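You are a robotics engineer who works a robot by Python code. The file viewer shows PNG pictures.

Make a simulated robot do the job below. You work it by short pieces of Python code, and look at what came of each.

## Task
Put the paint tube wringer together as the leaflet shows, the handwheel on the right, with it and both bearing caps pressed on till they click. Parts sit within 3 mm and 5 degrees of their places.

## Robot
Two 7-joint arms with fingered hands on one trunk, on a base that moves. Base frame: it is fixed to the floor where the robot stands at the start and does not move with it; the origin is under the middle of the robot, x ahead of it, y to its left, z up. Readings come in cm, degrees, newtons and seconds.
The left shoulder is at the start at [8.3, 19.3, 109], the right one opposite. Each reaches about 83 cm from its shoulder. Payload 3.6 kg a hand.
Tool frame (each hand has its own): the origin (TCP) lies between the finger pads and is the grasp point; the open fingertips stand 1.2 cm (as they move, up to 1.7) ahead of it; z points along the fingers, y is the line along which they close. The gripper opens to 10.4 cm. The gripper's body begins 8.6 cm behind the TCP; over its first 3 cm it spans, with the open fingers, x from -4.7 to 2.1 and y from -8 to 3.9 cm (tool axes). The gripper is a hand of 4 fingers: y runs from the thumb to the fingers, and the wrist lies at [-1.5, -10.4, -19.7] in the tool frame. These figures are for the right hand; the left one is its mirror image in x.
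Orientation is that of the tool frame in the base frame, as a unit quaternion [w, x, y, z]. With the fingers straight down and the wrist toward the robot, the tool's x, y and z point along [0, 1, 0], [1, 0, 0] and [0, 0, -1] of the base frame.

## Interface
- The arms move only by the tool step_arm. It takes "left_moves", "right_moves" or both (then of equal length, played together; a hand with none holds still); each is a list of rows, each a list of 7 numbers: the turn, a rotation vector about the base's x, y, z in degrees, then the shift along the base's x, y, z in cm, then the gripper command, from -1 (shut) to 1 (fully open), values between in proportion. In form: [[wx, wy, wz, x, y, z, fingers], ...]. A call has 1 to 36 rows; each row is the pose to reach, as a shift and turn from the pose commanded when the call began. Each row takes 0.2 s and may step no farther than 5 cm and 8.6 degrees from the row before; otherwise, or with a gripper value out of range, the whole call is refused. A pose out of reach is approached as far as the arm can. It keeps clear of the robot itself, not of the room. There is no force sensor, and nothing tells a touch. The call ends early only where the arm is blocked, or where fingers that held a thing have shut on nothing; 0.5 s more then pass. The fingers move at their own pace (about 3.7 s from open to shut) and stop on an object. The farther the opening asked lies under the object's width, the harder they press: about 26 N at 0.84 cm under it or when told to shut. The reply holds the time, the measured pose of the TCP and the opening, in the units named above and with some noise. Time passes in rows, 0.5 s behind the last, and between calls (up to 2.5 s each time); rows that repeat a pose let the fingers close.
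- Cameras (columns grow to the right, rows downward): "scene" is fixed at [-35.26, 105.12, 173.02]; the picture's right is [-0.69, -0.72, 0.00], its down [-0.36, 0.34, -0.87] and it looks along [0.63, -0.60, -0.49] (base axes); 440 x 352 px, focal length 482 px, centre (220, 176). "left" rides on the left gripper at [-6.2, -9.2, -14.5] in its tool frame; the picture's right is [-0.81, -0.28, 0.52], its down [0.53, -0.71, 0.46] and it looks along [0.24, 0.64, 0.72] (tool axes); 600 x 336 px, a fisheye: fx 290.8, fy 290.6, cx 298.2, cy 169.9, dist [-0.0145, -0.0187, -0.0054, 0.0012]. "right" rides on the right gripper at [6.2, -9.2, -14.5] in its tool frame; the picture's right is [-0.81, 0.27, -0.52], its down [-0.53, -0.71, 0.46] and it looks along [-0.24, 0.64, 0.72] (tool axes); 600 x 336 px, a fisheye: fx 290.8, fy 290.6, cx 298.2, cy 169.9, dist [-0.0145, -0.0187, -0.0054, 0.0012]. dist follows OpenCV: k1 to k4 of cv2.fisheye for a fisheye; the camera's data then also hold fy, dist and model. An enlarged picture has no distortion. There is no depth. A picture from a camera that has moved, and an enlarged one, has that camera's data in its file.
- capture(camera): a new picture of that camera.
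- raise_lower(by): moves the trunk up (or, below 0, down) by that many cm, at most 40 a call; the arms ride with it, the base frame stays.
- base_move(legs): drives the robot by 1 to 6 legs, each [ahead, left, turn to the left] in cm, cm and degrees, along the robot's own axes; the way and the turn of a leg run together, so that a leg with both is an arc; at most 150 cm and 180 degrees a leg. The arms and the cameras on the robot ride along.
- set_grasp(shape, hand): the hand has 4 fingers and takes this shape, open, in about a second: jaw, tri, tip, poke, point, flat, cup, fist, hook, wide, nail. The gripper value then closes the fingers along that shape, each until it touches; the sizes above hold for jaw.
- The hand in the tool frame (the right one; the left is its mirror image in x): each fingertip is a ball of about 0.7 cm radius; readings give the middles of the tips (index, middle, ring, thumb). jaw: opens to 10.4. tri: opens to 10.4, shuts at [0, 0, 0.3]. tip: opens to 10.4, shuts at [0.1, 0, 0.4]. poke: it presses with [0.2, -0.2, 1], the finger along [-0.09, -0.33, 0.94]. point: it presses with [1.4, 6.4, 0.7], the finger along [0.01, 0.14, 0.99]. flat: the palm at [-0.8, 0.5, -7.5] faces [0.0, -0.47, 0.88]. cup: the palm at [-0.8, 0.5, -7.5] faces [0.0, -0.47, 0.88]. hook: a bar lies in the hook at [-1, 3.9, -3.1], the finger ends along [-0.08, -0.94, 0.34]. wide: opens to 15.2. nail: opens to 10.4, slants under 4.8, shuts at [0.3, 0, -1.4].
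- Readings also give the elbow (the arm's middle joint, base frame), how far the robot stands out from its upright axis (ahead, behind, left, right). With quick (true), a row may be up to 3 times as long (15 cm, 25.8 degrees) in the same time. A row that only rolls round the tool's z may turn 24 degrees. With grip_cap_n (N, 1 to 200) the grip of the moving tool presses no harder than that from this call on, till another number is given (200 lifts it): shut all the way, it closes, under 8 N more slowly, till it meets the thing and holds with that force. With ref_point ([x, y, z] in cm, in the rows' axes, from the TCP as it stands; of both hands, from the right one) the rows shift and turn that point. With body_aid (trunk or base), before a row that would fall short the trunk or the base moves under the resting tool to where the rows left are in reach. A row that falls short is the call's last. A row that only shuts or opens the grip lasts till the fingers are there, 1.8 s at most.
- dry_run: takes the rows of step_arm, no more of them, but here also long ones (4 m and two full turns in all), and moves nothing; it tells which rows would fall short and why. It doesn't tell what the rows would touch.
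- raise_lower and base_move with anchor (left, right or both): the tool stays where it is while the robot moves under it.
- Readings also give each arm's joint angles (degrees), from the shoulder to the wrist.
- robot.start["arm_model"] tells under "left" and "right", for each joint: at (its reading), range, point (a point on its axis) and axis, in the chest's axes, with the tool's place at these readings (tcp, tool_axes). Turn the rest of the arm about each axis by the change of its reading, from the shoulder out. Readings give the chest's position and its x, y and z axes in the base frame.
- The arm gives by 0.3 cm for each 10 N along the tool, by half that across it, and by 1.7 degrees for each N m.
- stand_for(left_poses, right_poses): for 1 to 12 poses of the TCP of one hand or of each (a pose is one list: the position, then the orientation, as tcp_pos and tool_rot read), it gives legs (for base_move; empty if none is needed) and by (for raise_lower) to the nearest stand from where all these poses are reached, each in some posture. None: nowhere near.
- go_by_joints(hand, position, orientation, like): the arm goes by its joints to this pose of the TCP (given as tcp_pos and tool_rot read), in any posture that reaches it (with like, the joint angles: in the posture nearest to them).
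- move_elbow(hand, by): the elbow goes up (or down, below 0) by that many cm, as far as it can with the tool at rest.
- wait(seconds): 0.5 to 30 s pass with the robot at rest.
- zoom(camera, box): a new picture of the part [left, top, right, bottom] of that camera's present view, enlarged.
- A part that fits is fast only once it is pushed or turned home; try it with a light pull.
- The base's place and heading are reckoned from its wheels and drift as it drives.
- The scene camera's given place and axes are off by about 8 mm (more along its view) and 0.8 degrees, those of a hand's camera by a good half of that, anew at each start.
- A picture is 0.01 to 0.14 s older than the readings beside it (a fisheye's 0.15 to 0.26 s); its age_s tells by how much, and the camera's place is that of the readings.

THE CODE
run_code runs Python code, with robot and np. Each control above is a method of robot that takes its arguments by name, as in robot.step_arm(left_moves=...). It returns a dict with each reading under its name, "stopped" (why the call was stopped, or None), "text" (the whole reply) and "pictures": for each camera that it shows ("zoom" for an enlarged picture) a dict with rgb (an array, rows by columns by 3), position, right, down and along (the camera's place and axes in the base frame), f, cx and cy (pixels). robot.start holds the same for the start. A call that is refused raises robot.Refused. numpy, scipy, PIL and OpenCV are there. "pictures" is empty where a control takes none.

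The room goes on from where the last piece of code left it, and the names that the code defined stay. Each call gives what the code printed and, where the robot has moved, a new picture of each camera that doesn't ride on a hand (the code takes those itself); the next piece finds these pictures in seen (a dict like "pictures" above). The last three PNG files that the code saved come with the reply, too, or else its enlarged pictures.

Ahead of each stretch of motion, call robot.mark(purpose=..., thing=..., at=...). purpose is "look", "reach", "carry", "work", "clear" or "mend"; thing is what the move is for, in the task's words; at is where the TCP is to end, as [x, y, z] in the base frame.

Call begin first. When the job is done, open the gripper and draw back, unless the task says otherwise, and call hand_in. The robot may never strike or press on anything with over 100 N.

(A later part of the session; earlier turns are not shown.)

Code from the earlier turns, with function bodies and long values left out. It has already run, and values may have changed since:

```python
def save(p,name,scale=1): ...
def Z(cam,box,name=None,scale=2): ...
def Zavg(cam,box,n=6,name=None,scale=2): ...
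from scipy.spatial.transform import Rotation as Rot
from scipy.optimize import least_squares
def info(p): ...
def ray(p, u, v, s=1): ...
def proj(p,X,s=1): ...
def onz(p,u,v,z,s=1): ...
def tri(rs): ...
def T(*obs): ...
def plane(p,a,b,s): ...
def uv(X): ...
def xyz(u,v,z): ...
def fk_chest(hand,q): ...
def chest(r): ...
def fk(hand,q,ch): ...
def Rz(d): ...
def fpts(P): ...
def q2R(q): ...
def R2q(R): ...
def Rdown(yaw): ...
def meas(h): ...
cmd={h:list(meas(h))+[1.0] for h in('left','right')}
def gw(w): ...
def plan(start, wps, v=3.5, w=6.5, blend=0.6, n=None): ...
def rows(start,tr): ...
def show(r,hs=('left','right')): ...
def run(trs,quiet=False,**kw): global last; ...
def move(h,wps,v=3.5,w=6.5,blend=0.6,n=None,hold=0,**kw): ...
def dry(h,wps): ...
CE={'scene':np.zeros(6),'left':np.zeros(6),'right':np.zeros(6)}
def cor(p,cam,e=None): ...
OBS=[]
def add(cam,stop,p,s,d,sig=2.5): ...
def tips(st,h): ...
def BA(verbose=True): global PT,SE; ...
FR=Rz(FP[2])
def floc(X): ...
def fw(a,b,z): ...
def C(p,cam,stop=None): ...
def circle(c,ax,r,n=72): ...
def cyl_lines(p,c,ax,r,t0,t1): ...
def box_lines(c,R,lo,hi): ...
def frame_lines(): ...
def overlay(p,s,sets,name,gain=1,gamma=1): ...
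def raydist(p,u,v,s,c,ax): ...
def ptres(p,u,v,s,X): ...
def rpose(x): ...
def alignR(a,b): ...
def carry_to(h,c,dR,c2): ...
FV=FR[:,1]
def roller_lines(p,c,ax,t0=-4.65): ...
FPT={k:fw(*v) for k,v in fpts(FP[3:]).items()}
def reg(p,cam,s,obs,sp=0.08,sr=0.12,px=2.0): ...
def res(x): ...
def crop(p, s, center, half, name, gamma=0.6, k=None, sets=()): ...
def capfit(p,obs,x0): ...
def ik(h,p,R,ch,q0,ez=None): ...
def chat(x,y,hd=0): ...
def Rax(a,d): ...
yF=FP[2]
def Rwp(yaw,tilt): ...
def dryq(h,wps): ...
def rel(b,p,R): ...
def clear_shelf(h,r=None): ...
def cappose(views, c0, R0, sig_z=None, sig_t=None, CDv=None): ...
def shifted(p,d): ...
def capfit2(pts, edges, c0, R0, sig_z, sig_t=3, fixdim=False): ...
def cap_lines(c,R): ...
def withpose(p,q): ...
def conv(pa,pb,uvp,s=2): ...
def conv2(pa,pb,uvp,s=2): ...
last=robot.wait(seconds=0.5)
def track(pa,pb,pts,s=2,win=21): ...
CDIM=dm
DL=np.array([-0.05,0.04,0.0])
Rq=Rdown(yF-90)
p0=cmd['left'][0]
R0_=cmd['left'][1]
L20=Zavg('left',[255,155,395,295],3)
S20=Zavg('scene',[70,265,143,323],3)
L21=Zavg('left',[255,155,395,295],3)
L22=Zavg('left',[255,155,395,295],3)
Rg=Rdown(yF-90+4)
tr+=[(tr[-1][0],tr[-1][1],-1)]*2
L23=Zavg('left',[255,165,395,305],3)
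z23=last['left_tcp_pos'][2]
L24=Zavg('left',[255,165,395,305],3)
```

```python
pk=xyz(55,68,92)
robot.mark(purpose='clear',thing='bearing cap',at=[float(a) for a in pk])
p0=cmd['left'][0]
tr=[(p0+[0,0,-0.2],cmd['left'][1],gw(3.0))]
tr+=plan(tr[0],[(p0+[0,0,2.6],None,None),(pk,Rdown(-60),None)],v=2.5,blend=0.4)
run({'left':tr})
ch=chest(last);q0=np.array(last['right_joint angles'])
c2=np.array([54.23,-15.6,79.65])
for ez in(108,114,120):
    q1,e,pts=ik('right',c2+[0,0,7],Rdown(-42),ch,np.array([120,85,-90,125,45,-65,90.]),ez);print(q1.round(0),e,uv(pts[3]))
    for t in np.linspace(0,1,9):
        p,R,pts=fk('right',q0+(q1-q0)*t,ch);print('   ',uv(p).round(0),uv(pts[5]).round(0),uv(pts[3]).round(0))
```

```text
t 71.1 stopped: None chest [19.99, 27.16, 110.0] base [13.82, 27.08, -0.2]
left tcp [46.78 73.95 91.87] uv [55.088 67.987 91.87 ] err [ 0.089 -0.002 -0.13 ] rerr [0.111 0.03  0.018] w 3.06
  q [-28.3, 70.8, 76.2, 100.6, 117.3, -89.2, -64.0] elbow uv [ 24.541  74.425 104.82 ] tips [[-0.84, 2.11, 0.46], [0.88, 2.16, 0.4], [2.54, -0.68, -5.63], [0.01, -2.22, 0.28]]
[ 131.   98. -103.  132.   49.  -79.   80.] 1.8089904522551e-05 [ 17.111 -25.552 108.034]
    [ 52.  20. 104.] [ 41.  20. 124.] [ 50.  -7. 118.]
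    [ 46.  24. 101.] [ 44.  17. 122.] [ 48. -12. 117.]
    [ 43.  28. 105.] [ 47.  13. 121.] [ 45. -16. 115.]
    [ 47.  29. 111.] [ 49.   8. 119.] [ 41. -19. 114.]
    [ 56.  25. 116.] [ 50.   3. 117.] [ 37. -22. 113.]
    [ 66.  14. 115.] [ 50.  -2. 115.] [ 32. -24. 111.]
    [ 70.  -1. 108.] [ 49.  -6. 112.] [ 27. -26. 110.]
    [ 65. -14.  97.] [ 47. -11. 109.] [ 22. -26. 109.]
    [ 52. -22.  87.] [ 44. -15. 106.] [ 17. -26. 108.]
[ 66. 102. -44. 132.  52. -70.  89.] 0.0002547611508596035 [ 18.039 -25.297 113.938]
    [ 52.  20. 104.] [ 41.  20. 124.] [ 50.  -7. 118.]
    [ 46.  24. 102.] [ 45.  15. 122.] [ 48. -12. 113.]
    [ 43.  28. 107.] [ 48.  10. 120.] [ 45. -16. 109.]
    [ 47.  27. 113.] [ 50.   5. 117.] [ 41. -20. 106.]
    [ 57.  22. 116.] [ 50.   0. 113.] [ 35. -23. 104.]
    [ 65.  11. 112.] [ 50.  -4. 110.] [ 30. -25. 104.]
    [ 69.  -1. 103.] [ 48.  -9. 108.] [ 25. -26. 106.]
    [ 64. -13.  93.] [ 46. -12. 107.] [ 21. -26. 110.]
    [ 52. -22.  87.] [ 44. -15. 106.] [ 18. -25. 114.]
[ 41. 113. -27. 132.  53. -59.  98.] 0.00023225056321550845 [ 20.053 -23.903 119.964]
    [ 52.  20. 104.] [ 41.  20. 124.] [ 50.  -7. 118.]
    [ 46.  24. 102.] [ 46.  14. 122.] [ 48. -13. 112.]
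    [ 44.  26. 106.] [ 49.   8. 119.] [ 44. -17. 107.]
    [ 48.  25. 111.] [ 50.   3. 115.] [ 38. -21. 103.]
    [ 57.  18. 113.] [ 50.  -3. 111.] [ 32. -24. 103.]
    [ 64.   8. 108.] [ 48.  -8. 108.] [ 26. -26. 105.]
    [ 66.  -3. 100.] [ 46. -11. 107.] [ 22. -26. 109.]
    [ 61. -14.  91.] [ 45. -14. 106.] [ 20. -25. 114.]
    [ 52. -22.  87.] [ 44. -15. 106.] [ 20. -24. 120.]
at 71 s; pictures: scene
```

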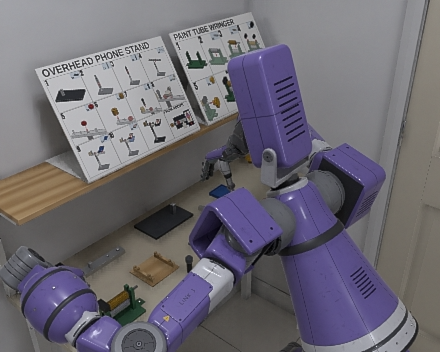

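```python
for tilt in(0,8,12,16):
  for yaw in(80,86,91,97):
    seq=[(xyz(54,-5,95),Rwp(-20,tilt/2),None),(c2+[0,0,5],Rwp(-45,tilt),None),(c2,None,None),(c2+[0,0,8],None,None),(xyz(60,10,92),Rwp(25,tilt),None),(fw(0,-14,13),Rwp(70,tilt),None),(fw(0,-4.2,11),Rwp(yaw,tilt),None),(fw(0,-4.2,7.8),None,None)]
    q,e,pts=ik('right',fw(0,-4.2,8.3),Rwp(yaw,tilt),chest(last),np.array([122,-13,-94,77,-88,49,-165.]),108)
    print(tilt,yaw,dryq('right',seq)[:130],'|',q.round(0),round(e,2),uv(pts[3]).round(0))
```

```text
0 80 right hand would fall short: row 1, 2, 3, 4, 5 (row 1: joint 4 at its end (1 is at the shoulder); short by 18.5 cm and 13.0 degree | [ 122.  -14.  -94.   85. -105.   52. -156.] 0.0 [ 53.  12. 108.]
0 86 right hand would fall short: row 1, 2, 3, 4, 5 (row 1: joint 4 at its end (1 is at the shoulder); short by 18.5 cm and 13.0 degree | [ 122.  -14.  -94.   82.  -99.   50. -166.] 0.0 [ 53.  12. 108.]
0 91 right hand would fall short: row 1, 2, 3, 4, 5 (row 1: joint 4 at its end (1 is at the shoulder); short by 18.5 cm and 13.0 degree | [ 127.  -14.  -98.   82.  -91.   44. -172.] 0.59 [ 53.  12. 110.]
0 97 right hand would fall short: row 1, 2, 3, 4, 5, 7, 8 (row 1: joint 4 at its end (1 is at the shoulder); short by 18.5 cm and 13.0  | [ 129.  -14. -101.   86.  -90.   40. -172.] 2.75 [ 53.  12. 112.]
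8 80 right hand would fall short: row 1, 2, 3, 4 (row 1: joint 4 at its end (1 is at the shoulder); short by 17.5 cm and 13.0 degrees;  | [ 122.  -16.  -94.   88. -116.   56. -151.] 0.0 [ 53.  13. 108.]
8 86 right hand would fall short: row 1, 2, 3, 4 (row 1: joint 4 at its end (1 is at the shoulder); short by 17.5 cm and 13.0 degrees;  | [ 122.  -15.  -94.   87. -111.   53. -160.] 0.0 [ 53.  13. 108.]
8 91 right hand would fall short: row 1, 2, 3, 4 (row 1: joint 4 at its end (1 is at the shoulder); short by 17.5 cm and 13.0 degrees;  | [ 122.  -14.  -94.   86. -106.   51. -168.] 0.0 [ 53.  12. 108.]
8 97 right hand would fall short: row 1, 2, 3, 4, 7, 8 (row 1: joint 4 at its end (1 is at the shoulder); short by 17.5 cm and 13.0 deg | [ 134.  -16. -105.   86.  -92.   36. -172.] 0.76 [ 52.  13. 114.]
12 80 right hand would fall short: row 1, 2, 3, 4 (row 1: joint 4 at its end (1 is at the shoulder); short by 16.8 cm and 13.0 degrees;  | [ 122.  -16.  -94.   90. -120.   59. -149.] 0.0 [ 53.  13. 108.]
12 86 right hand would fall short: row 1, 2, 3, 4 (row 1: joint 4 at its end (1 is at the shoulder); short by 16.8 cm and 13.0 degrees;  | [ 122.  -15.  -94.   89. -116.   55. -157.] 0.0 [ 53.  13. 108.]
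12 91 right hand would fall short: row 1, 2, 3, 4 (row 1: joint 4 at its end (1 is at the shoulder); short by 16.8 cm and 13.0 degrees;  | [ 122.  -15.  -94.   88. -112.   53. -164.] 0.0 [ 53.  12. 108.]
12 97 right hand would fall short: row 1, 2, 3, 4 (row 1: joint 4 at its end (1 is at the shoulder); short by 16.8 cm and 13.0 degrees;  | [ 127.  -15.  -99.   87. -102.   45. -172.] 0.05 [ 53.  12. 111.]
16 80 right hand would fall short: row 1, 2, 3 (row 1: joint 4 at its end (1 is at the shoulder); short by 15.7 cm and 13.0 degrees; ano | [ 122.  -17.  -95.   91. -124.   61. -147.] 0.0 [ 53.  14. 108.]
16 86 right hand would fall short: row 1, 2, 3 (row 1: joint 4 at its end (1 is at the shoulder); short by 15.7 cm and 13.0 degrees; ano | [ 122.  -16.  -95.   91. -121.   57. -155.] 0.0 [ 53.  13. 108.]
16 91 right hand would fall short: row 1, 2, 3 (row 1: joint 4 at its end (1 is at the shoulder); short by 15.7 cm and 13.0 degrees; ano | [ 122.  -15.  -95.   90. -118.   54. -161.] 0.0 [ 53.  13. 108.]
16 97 right hand would fall short: row 1, 2, 3 (row 1: joint 4 at its end (1 is at the shoulder); short by 15.7 cm and 13.0 degrees; ano | [ 122.  -14.  -95.   89. -113.   51. -170.] 0.0 [ 53.  12. 108.]
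at 71 s; pictures: scene
```

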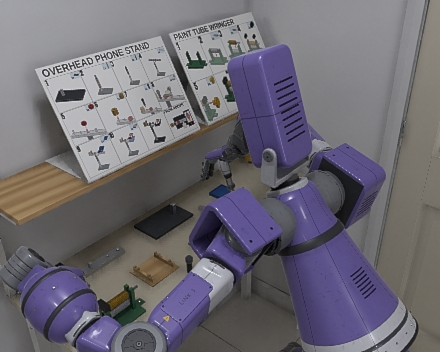

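```python
def simulate(h,tr,ez=None):
    q=np.array(last[h+'_joint angles']);ch=chest(last)
    for i,(p,R,g) in enumerate(tr):
        q,e,pts=ik(h,p,R,ch,q,ez)
        if i%3==0 or i==len(tr)-1: print(i,q.round(0),round(e,2),'tcp',uv(p).round(0),'wrist',uv(pts[5]).round(0),'elbow',uv(pts[3]).round(0))
for tilt in(14,):
  for yaw in(91,97):
    seq=[(xyz(61,10,92),Rwp(0,tilt*.4),None),(xyz(62,-6,88),Rwp(-18,tilt*.8),None),(c2+[1,1,4.5],Rwp(-45,tilt),None),(c2,None,None),(c2+[1,1,6],None,None),(xyz(62,-6,88),Rwp(-15,tilt),None),(xyz(62,15,90),Rwp(25,tilt),None),(fw(1,-14,12.5),Rwp(70,tilt),None),(fw(0,-4.2,11),Rwp(yaw,tilt),None),(fw(0,-4.2,7.8),None,None)]
    print(tilt,yaw,dryq('right',seq)[:200])
simulate('right',plan(cmd['right'],seq[:4]))
RC=Zavg('right',[360,270,450,336],3);overlay(C(RC,'right'),2,[(cap_lines(c2,Rz(-42)),'red')],'z1.png',gamma=.7)
```

```text
14 91 every row is in reach
14 97 every row is in reach
0 [137.  22. -67. 136. -96. 115. -72.] 0.0 tcp [ 52.  20. 104.] wrist [ 41.  20. 123.] elbow [ 50.  -7. 117.]
3 [ 129.   34.  -75.  138. -110.  108.  -84.] 0.0 tcp [57. 15. 98.] wrist [ 46.  16. 117.] elbow [ 48. -13. 112.]
6 [ 122.   45.  -83.  134. -124.   99.  -96.] 0.0 tcp [61.  8. 92.] wrist [ 51.  10. 111.] elbow [ 44. -18. 109.]
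9 [ 120.   58.  -86.  131. -129.   97. -100.] 0.0 tcp [62. -2. 89.] wrist [ 53.   4. 109.] elbow [ 38. -22. 108.]
12 [ 117.   70.  -89.  130. -132.   96.  -98.] 0.0 tcp [ 59. -11.  87.] wrist [ 52.  -3. 106.] elbow [ 32. -24. 108.]
15 [ 114.   82.  -91.  129. -135.   95.  -95.] 0.0 tcp [ 54. -19.  84.] wrist [ 50. -10. 104.] elbow [ 26. -26. 108.]
18 [ 109.   85.  -95.  126. -140.   88.  -91.] 0.0 tcp [ 52. -22.  80.] wrist [ 48. -12.  99.] elbow [ 24. -26. 107.]
at 71 s; pictures: scene, z1.png
```

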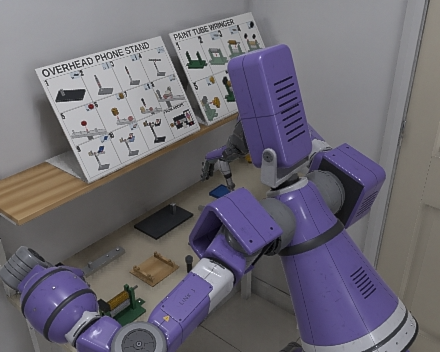

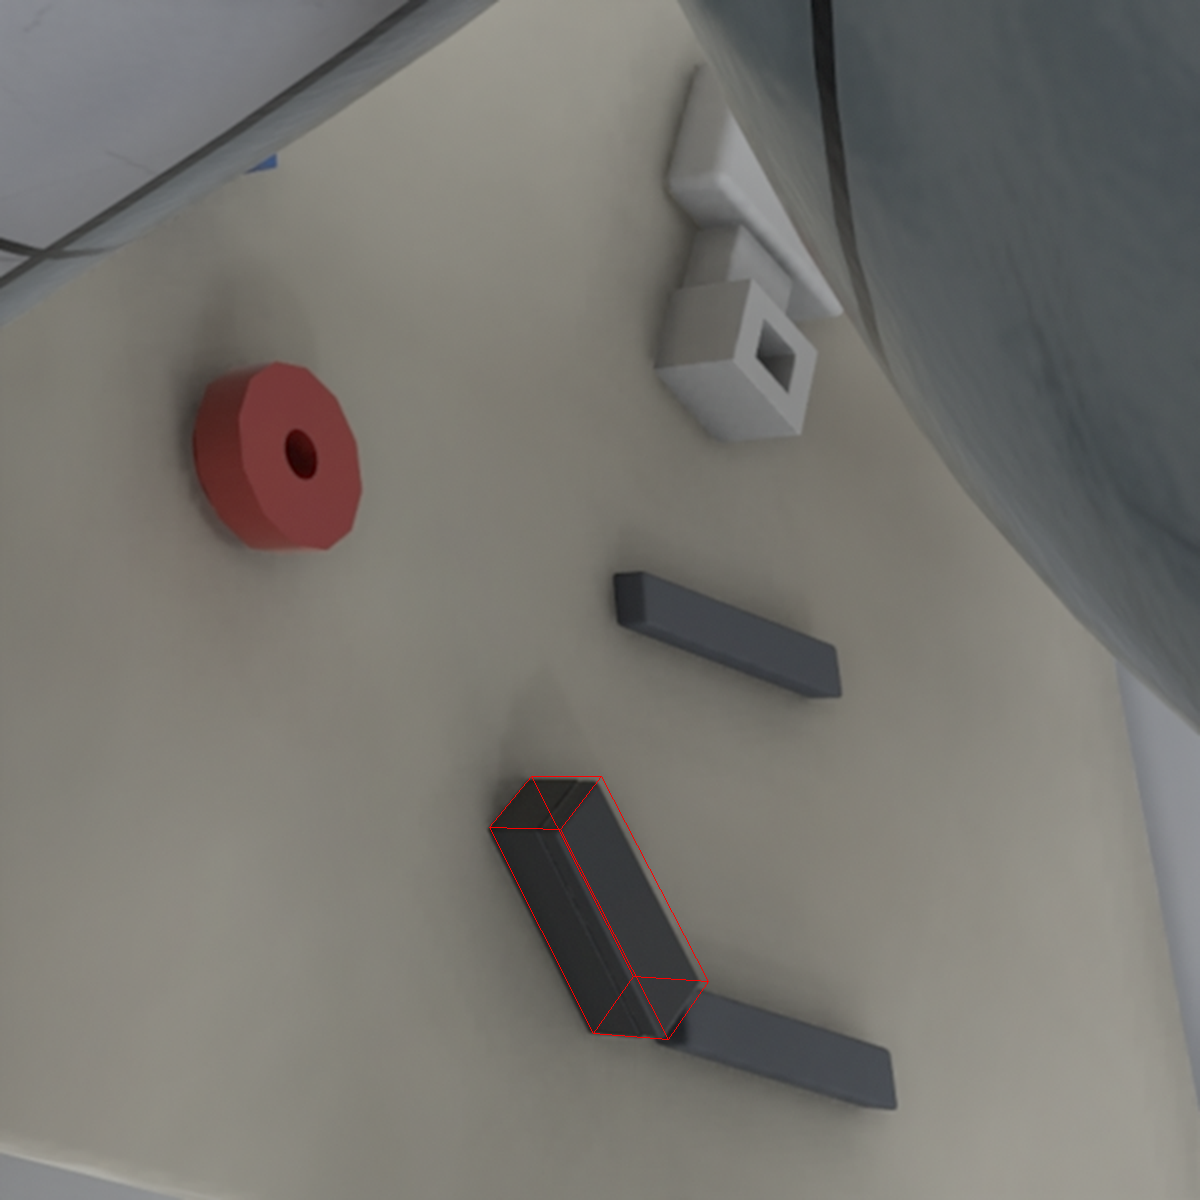

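```python
robot.mark(purpose='reach',thing='bearing cap',at=[float(a) for a in c2])
last=robot.set_grasp(shape='tri',hand='right')
TL=13
r=move('right',[(xyz(61,10,92),Rwp(0,TL*.4),gw(6)),(xyz(62,-6,88),Rwp(-18,TL*.8),gw(3.0)),(c2+[0.5,0.5,4.5],Rwp(-45,TL),None),(c2+[0,0,2.0],None,None)],v=3.3,blend=0.5,hold=1)
st25=last
R25=Zavg('right',[215,165,355,305],4);overlay(C(R25,'right'),2,[(cap_lines(c2,Rz(-42)),'red')],'z1.png',gamma=.7)
print(proj(C(R25,'right'),tips(last,'right'),2),tips(last,'right'))
```

```text
t 76.4 stopped: None chest [19.98, 27.16, 110.02] base [13.81, 27.08, -0.2]
right tcp [ 54.25 -15.69  81.7 ] uv [ 52.049 -21.912  81.7  ] err [ 0.02 -0.09  0.05] rerr [ 0.267  0.038 -0.051] w 2.89
  q [122.7, 86.3, -106.0, 127.9, -137.6, 88.7, -91.9] elbow uv [ 23.631 -25.974 107.92 ] tips [[0.93, 2.19, 0.48], [-0.92, 2.25, 0.43], [-2.49, -0.66, -5.55], [0.0, -2.27, 0.33]]
[[ 698.589  213.264]
 [ 880.109  316.838]
 [1558.949  477.756]
 [ 640.321  756.09 ]] [[ 56.362 -16.673  81.017]
 [ 55.137 -17.983  81.477]
 [ 52.954 -16.083  87.667]
 [ 52.594 -14.134  81.387]]
at 76 s; pictures: scene, z1.png
```

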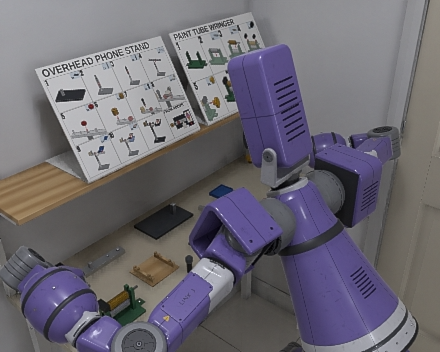

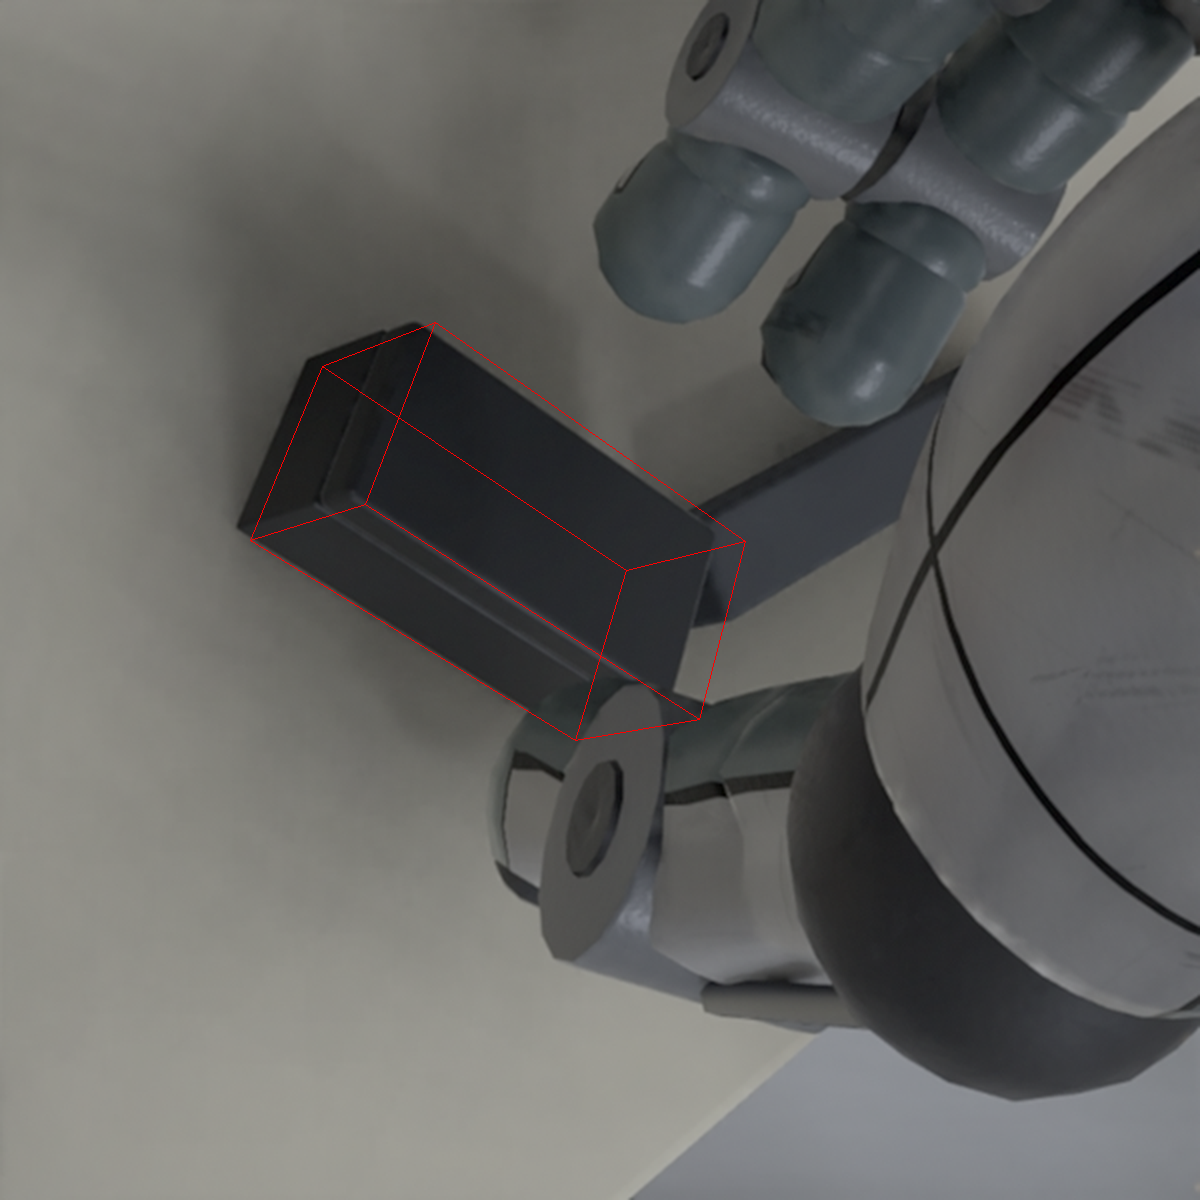

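```python
CE0={k:v.copy() for k,v in CE.items()};PT0=dict(PT);SE0=dict(SE)
t=tips(st25,'right')
far=[o for o in OBS if o[0]=='right' and o[4] in PT and o[4]!='ri0']
def f(e):
    r=[(proj(cor(o[2],'right',e),PT[o[4]],o[3])[0]-o[5:7])/o[7]*0.5 for o in far]
    r.append(((proj(cor(R25,'right',e),t[:2],2)-[(680,238),(846,343)])/7).ravel())
    return np.r_[np.concatenate(r),e/[.3,.3,.6,.3,.3,.3]]
o=least_squares(f,CE['right']);print(CE['right'],o.x,o.fun[-10:]);CE['right']=o.x
p=C(R25,'right')
pts=[(p,2,(1,1,'S'),(384,331),2),(p,2,(-1,1,'S'),(318,501),2),(p,2,(1,1,'B'),(309,357),2),(p,2,(-1,1,'B'),(236,528),2),(p,2,(1,1,'T'),(417,319),3),(p,2,(1,-1,'T'),(718,530),3)]
edges=[(p,2,(-1,1,'B'),(-1,-1,'B'),(520,708),2),(p,2,(1,-1,'T'),(-1,-1,'T'),(675,688),2)]
cc,Rc,dm=capfit2(pts,edges,np.array([54.23,-15.6,79.66]),Rz(-42),5,0.05,fixdim=True)
cc,Rc,dm=capfit2(pts,edges,np.array([54.23,-15.6,79.66]),Rz(-42),0.05,0.05,fixdim=True);print(cc)
```

```text
[-0.002 -0.05   0.937 -0.388  0.107  0.042] [ 0.236 -0.281  0.939 -0.571 -0.03  -0.138] [-0.77  -0.592  1.494 -0.813  0.786 -0.936  1.566 -1.902 -0.101 -0.461]
cap [ 0.223 -0.293 -0.192  0.008  0.003 -0.248  0.832  1.832  1.597  0.466] 
sd  [0.008 0.052 0.067 0.05  0.05  0.268 0.003 0.004 0.008 0.016] 
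res [ 0.7 -1.3 -1.9  0.9  0.1  0.6  0.3 -0.4  0.3  0.7 -0.1  1.3  1.5 -0.  -0.   0.2  0.1  0.1 -0.2  0.4 -0.7]
cap [ 0.221 -0.199 -0.07   0.009  0.    -0.21   0.832  1.829  1.595  0.465] 
sd  [0.008 0.032 0.04  0.05  0.05  0.266 0.003 0.004 0.008 0.016] 
res [ 0.7 -1.8 -2.1  1.1 -0.2  0.2 -0.2 -0.2  0.4  0.4  0.6  1.4  1.2  1.1 -1.4  0.2  0.  -0.2 -0.7  0.1 -0.8]
[ 54.451 -15.799  79.59 ]
at 76 s; pictures: none, as the robot has not moved
```

```python
c2=cc.copy();TL=11.5
g=c2+[0.05,0.1,-0.2]
tr=plan(cmd['right'],[(g+[0,0,1.3],Rwp(-46,TL),None),(g,None,gw(2.8))],v=1.0,blend=0.3)
tr+=[(tr[-1][0],tr[-1][1],-1)]*2
r=run({'right':tr},grip_cap_n=15);st26=last
R26=Zavg('right',[215,165,355,305],4);overlay(C(R26,'right'),2,[(cap_lines(c2,Rz(-42.2)),'red')],'z1.png',gamma=.6,gain=1.2)
print(tips(last,'right'))
```

```text
t 79.4 stopped: None chest [19.98, 27.17, 110.02] base [13.82, 27.08, -0.2]
right tcp [ 54.36 -15.76  79.33] uv [ 52.15  -21.995  79.33 ] err [-0.141 -0.061 -0.06 ] rerr [ 0.205 -0.033 -0.004] w 1.1
  q [119.9, 85.6, -107.2, 126.2, -140.0, 85.1, -88.4] elbow uv [ 23.957 -26.113 107.79 ] tips [[0.87, 1.22, 0.31], [-0.78, 1.19, 0.4], [-2.45, -0.69, -6.2], [0.03, -1.39, 0.24]]
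[[ 55.777 -16.087  78.852]
 [ 54.58  -17.202  79.089]
 [ 53.039 -16.096  85.892]
 [ 53.381 -14.772  79.092]]
at 79 s; pictures: scene, z1.png
```

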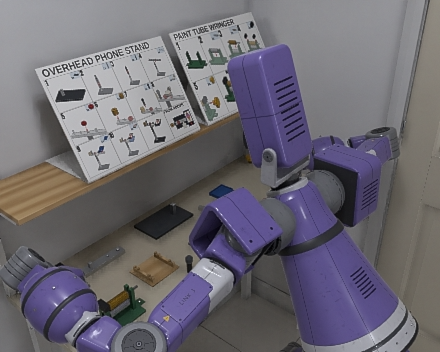

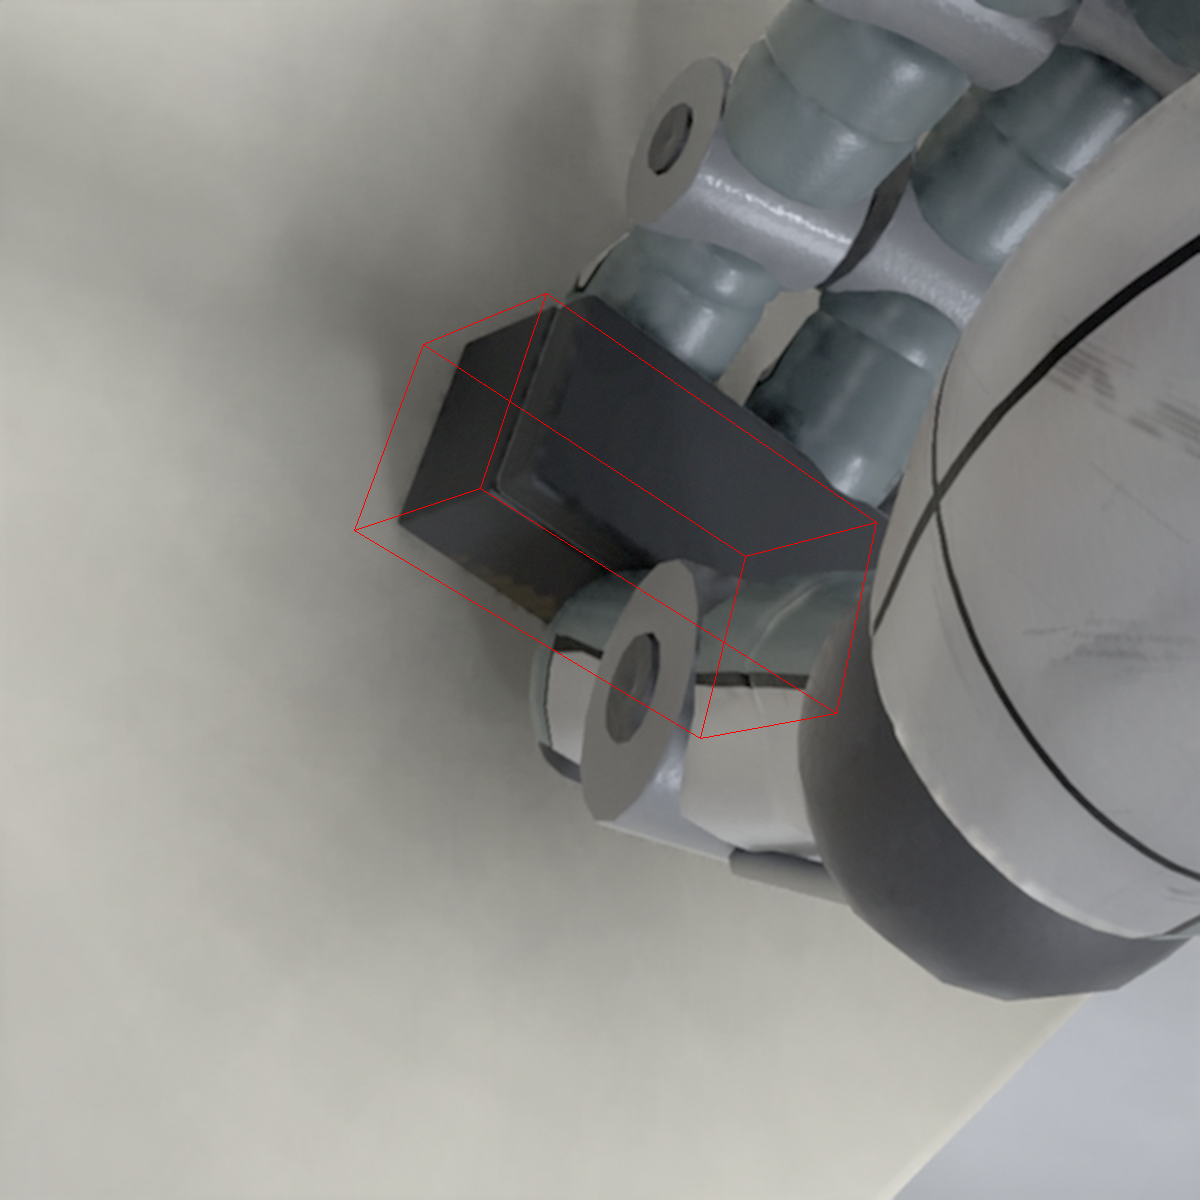

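```python
p=C(R26,'right')
pts=[(p,2,(1,1,'S'),(556,307),2),(p,2,(-1,1,'S'),(492,489),2),(p,2,(1,1,'B'),(467,344),2),(p,2,(-1,1,'B'),(397,522),2),(p,2,(1,1,'T'),(593,293),3)]
edges=[(p,2,(-1,1,'B'),(-1,-1,'B'),(545,620),2),(p,2,(1,1,'T'),(1,-1,'T'),(880,506),2),(p,2,(1,1,'T'),(1,-1,'T'),(730,396),2)]
cc,Rc,dm=capfit2(pts,edges,np.array([54.4,-15.8,79.64]),Rz(-44),0.06,1,fixdim=True);print(cc)
dR=Rz(yF+90)@Rc.T
tgt,Rt,_=carry_to('right',cc+(cmd['right'][0]-meas('right')[0]),dR,fw(0,-4.2,10.1))
print(floc(tgt),np.degrees(np.arctan2(Rt[1,1],Rt[0,1])))
p0=cmd['right'][0]
wp=[(p0+[0.5,0.5,4.5],None,None),(xyz(62,-6,88),Rwp(-15,TL),None),(xyz(62,15,90),Rwp(25,TL),None),(fw(1,-15,12.3),Rwp(70,TL),None),(tgt-0.8*FV+[0,0,1.3],Rt,None),(tgt,None,None)]
tx=dryq('right',wp+[(tgt+[0,0,-2],None,None)]);print(tx)
print(dryq('right',wp+[(tgt+[0,0,-2],Rz(2.5)@Rt,None)]))
if 'every' in tx:
    robot.mark(purpose='carry',thing='bearing cap',at=[float(a) for a in tgt+[0,0,-1.7]])
    tr=plan(cmd['right'],wp,v=3.6,w=7.2,blend=0.5);print(len(tr))
    r=run({'right':tr+[tr[-1]]})
    R27=Zavg('right',[215,165,355,305],4);R27w=Zavg('right',[165,115,345,325],4);S27=Zavg('scene',[85,262,158,320],4)
    overlay(R27,2,[],'z1.png',gamma=.6,gain=1.2);overlay(R27w,2,[],'z2.png',gamma=.6,gain=1.2);overlay(S27,2.5,[],'z3.png',gamma=.6)
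```

```text
cap [-0.026 -0.35   0.04   1.009  0.89   0.102  0.833  1.832  1.6    0.465] 
sd  [0.01  0.043 0.051 0.569 0.511 0.41  0.003 0.004 0.008 0.016] 
res [-0.4 -1.  -0.8  0.6  0.1 -0.4  1.3  0.3 -0.1  0.6  1.  -0.9 -0.3  0.7  1.   0.9  0.1  0.   0.7 -0.8]
[ 54.374 -16.15   79.68 ]
[-0.271 -4.472  9.743] 94.53887151416906
every row is in reach
every row is in reach
26
t 85.1 stopped: None chest [19.98, 27.15, 110.01] base [13.82, 27.08, -0.2]
right tcp [49.8  57.32 87.79] uv [56.147 51.118 87.79 ] err [-0.021 -0.09  -0.023] rerr [-0.068 -0.1   -0.033] w 1.1
  q [123.5, -12.8, -93.5, 89.8, -108.4, 50.4, -168.6] elbow uv [ 52.891  11.568 108.93 ] tips [[0.87, 1.22, 0.31], [-0.78, 1.19, 0.4], [-2.52, -0.39, -6.59], [0.03, -1.35, 0.37]]
at 85 s; pictures: scene, z1.png, z2.png, z3.png
```

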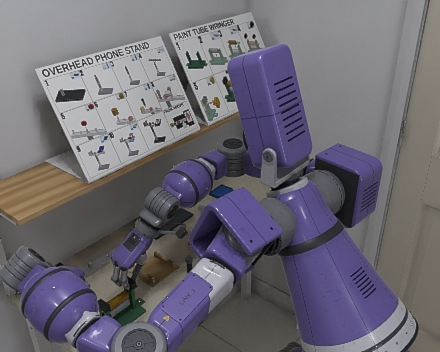

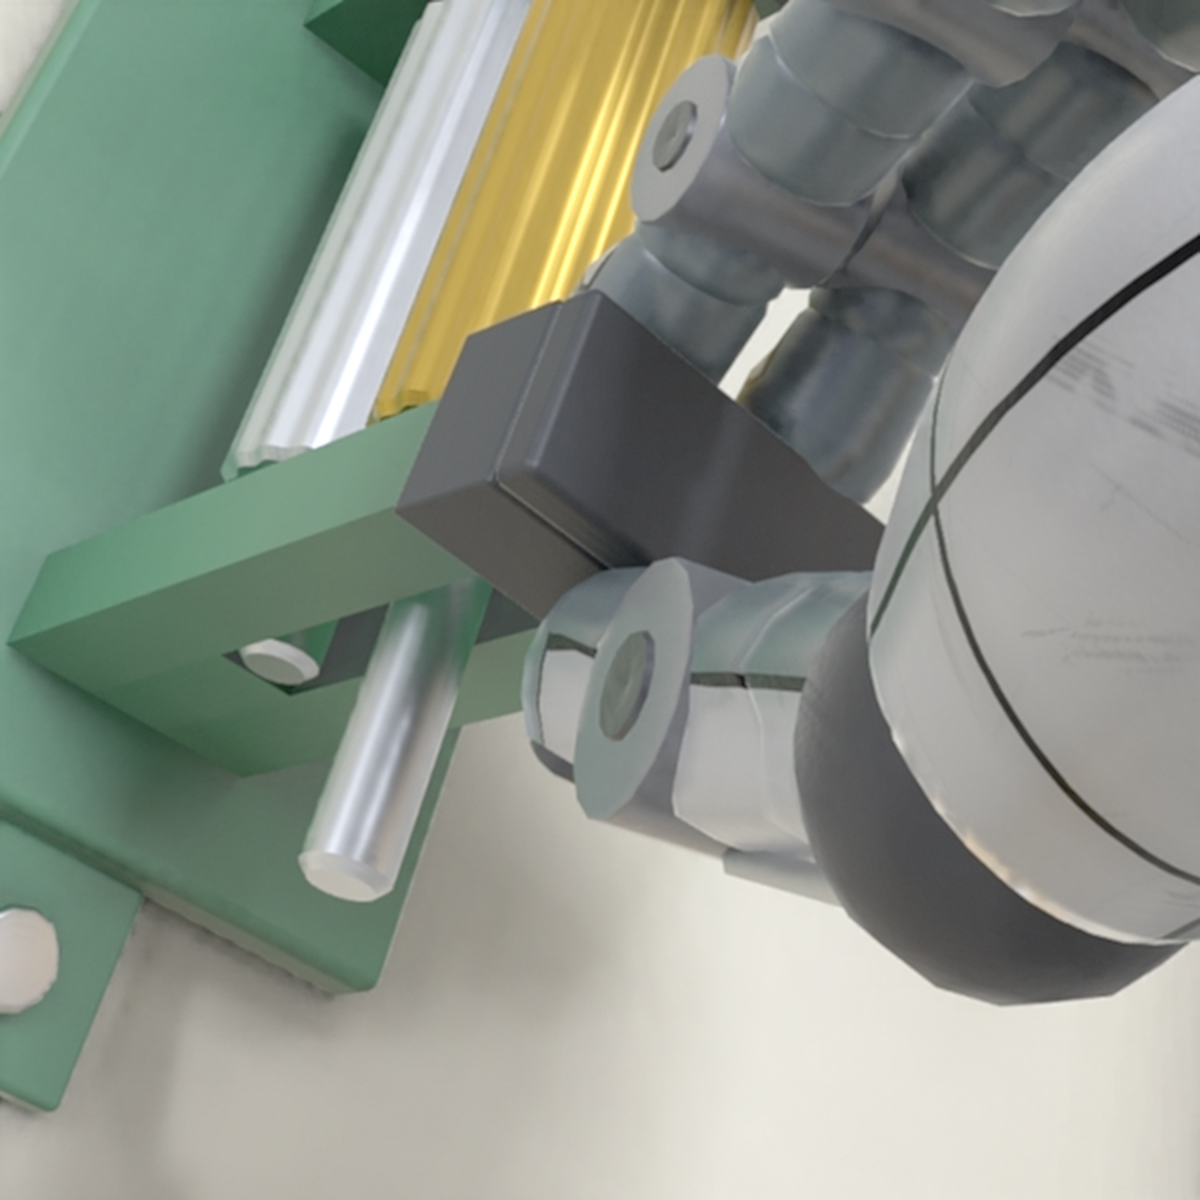

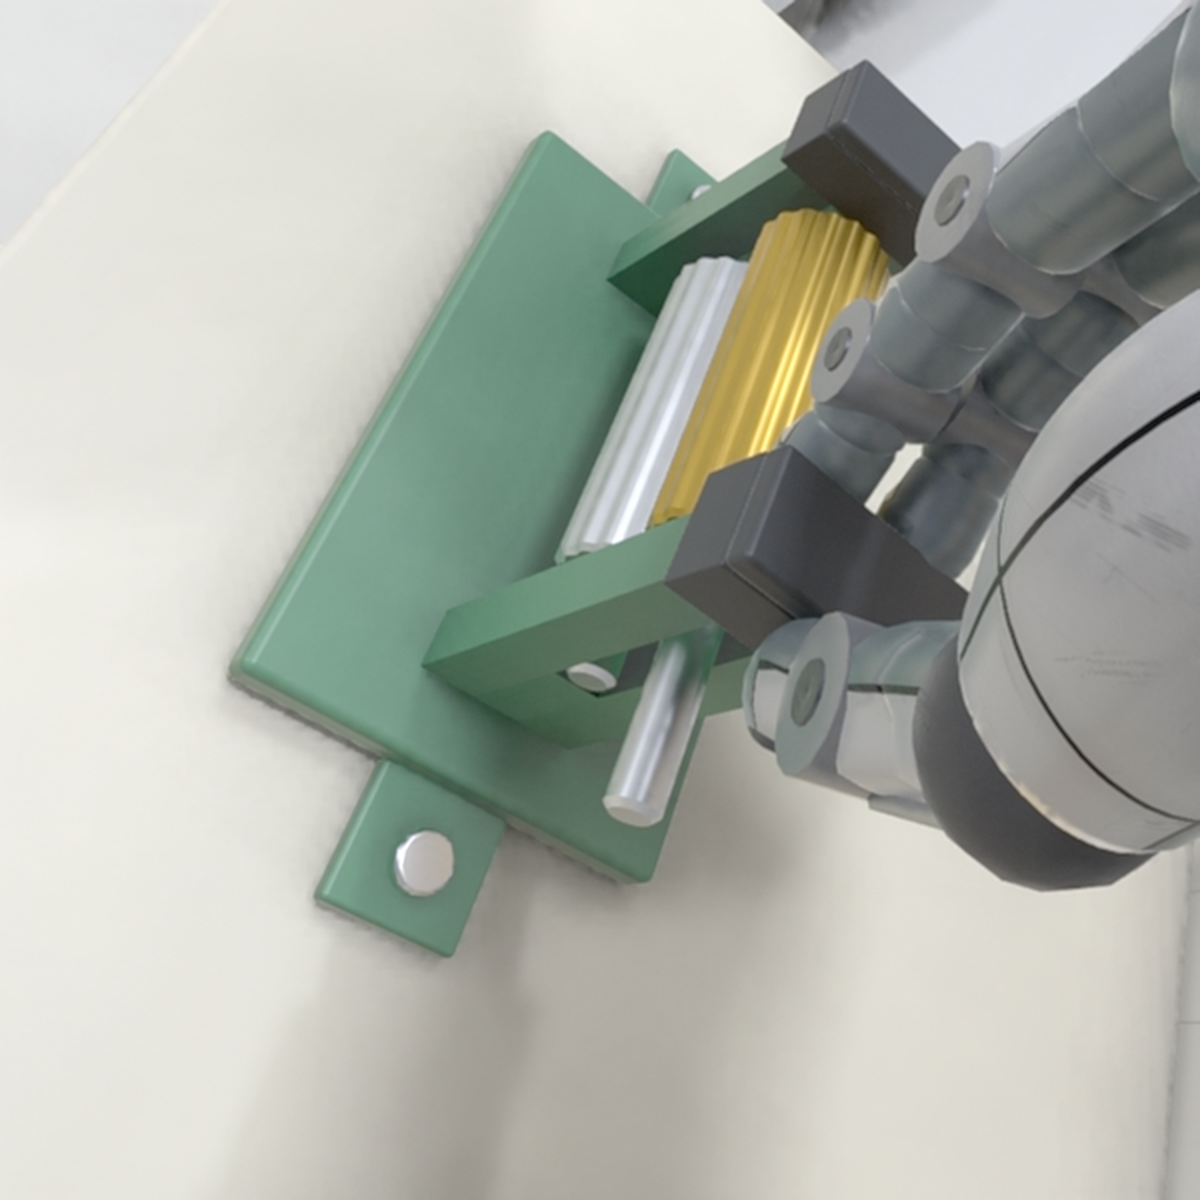

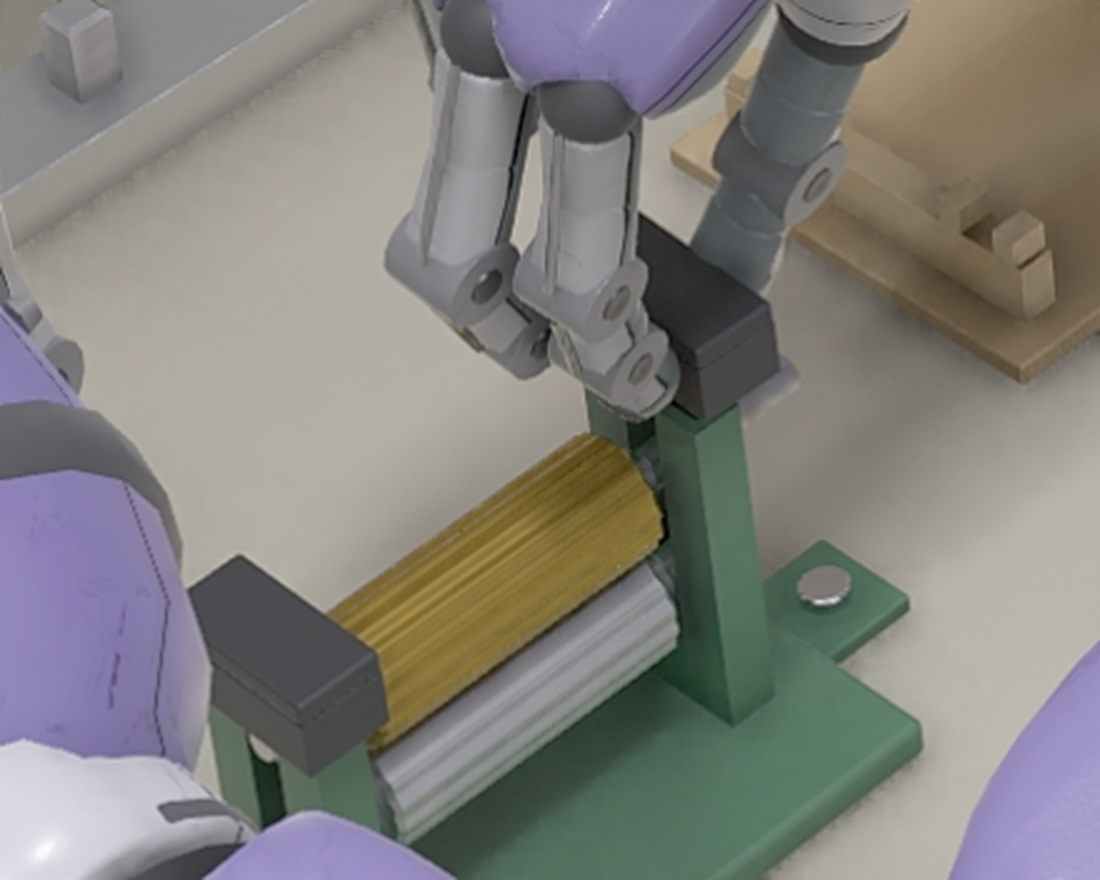

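```python
pS=C(S27,'scene')
ptsL=[(pS,2.5,(-1,-1,'B'),(311,776),2),(pS,2.5,(1,-1,'B'),(389,720),2),(pS,2.5,(1,-1,'T'),(378,654),2),(pS,2.5,(1,1,'T'),(240,554),2),(pS,2.5,(-1,-1,'T'),(299,708),2)]
ccL,RcL,_=capfit2(ptsL,[],fw(0,4.2,8.36),Rz(yF-90),0.03,0.3,True);print('left cap',floc(ccL))
FPT['cLbi']=ccL+RcL@[CDIM[0],-CDIM[1],-CDIM[2]];FPT['cLbo']=ccL+RcL@[-CDIM[0],-CDIM[1],-CDIM[2]]
oR27={'R_foot_fo':conv2(R27,R27w,(8,643)),'R_foot_fi':conv2(R27,R27w,(48,555)),'R_foot_bo':conv2(R27,R27w,(240,777)),'L_foot_fi':conv2(R27,R27w,(304,25)),'L_foot_fo':(625,243),'R_slot_fo':conv2(R27,R27w,(222,654)),'R_slot_bo':conv2(R27,R27w,(290,695)),'scR':(427,862),'cLbi':(781,159),'cLbo':(803,103)}
pw=reg(R27w,'right',2,oR27,sp=0.2,sr=0.3,px=1.5);p=withpose(R27,pw);print('drift',pw['position']-C(R27,'right')['position'])
pts=[(p,2,(1,1,'S'),(560,301),2),(p,2,(-1,1,'S'),(492,481),2),(p,2,(1,1,'B'),(468,335),2),(p,2,(-1,1,'B'),(394,511),2),(p,2,(1,1,'T'),(598,288),3),
(pS,2.5,(1,1,'B'),(705,423),1.5),(pS,2.5,(-1,1,'B'),(780,371),1.5),(pS,2.5,(-1,1,'T'),(770,304),1.5),(pS,2.5,(1,1,'T'),(695,354),2)]
edges=[(p,2,(-1,1,'B'),(-1,-1,'B'),(540,618),2),(p,2,(1,1,'T'),(1,-1,'T'),(880,521),2),(p,2,(1,1,'T'),(1,-1,'T'),(730,397),2),(pS,2.5,(-1,1,'T'),(-1,-1,'T'),(645,216),1.5)]
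cc,Rc,dm=capfit2(pts,edges,fw(0,-4.2,10.1),Rz(yF+90),0.3,5,True)
print(floc(cc),Rot.from_matrix(Rc@Rz(yF+90).T).as_rotvec(degrees=True)@FR,'bottom',floc(cc+Rc@[0,0,-dm[2]]))
overlay(p,2,[(frame_lines(),'yellow'),(cap_lines(cc,Rc),'red')],'z1.png',gamma=.6)
overlay(pS,2.5,[(cap_lines(cc,Rc),'red')],'z2.png',gamma=.6)
print('shaft end',floc(tri([ray(p,345,872,2),ray(C(S20,'scene'),1013,323,2.5)])[0]))
```

```text
cap [-0.06   0.026 -0.002  0.019 -0.021 -0.456  0.832  1.832  1.591  0.481] 
sd  [0.036 0.023 0.03  0.288 0.283 0.539 0.003 0.004 0.008 0.02 ] 
res [-0.1  1.3  0.9  0.6 -0.6 -1.  -0.2 -0.6  0.  -0.4 -0.1  0.1 -0.1 -0.1 -0.1 -0.4  0. ]
left cap [-0.056  4.233  8.358]
reg [-0.148 -0.133 -0.182 -0.337  0.154 -0.267] px rms 1.8206118782808436
drift [-0.248 -0.085  0.065]
cap [-0.104 -0.275 -0.124 -0.136  0.269 -2.142  0.833  1.832  1.598  0.439] 
sd  [0.011 0.012 0.014 0.503 0.396 0.297 0.003 0.004 0.007 0.015] 
res [-1.  -1.4 -2.3 -0.8 -0.8  0.5 -0.5  0.3 -1.4  0.5 -2.  -1.8 -1.7 -1.2 -2.7 -2.6 -1.2 -2.5  0.5 -0.1 -1.   0.3 -0.4 -0.   0.1  0.4 -0.   0.5 -2.1]
[-0.135 -4.461  9.976] [-0.104  0.283 -2.142] bottom [-0.143 -4.464  8.378]
shaft end [-0.014 -6.93   6.075]
at 85 s; pictures: z1.png, z2.png
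```

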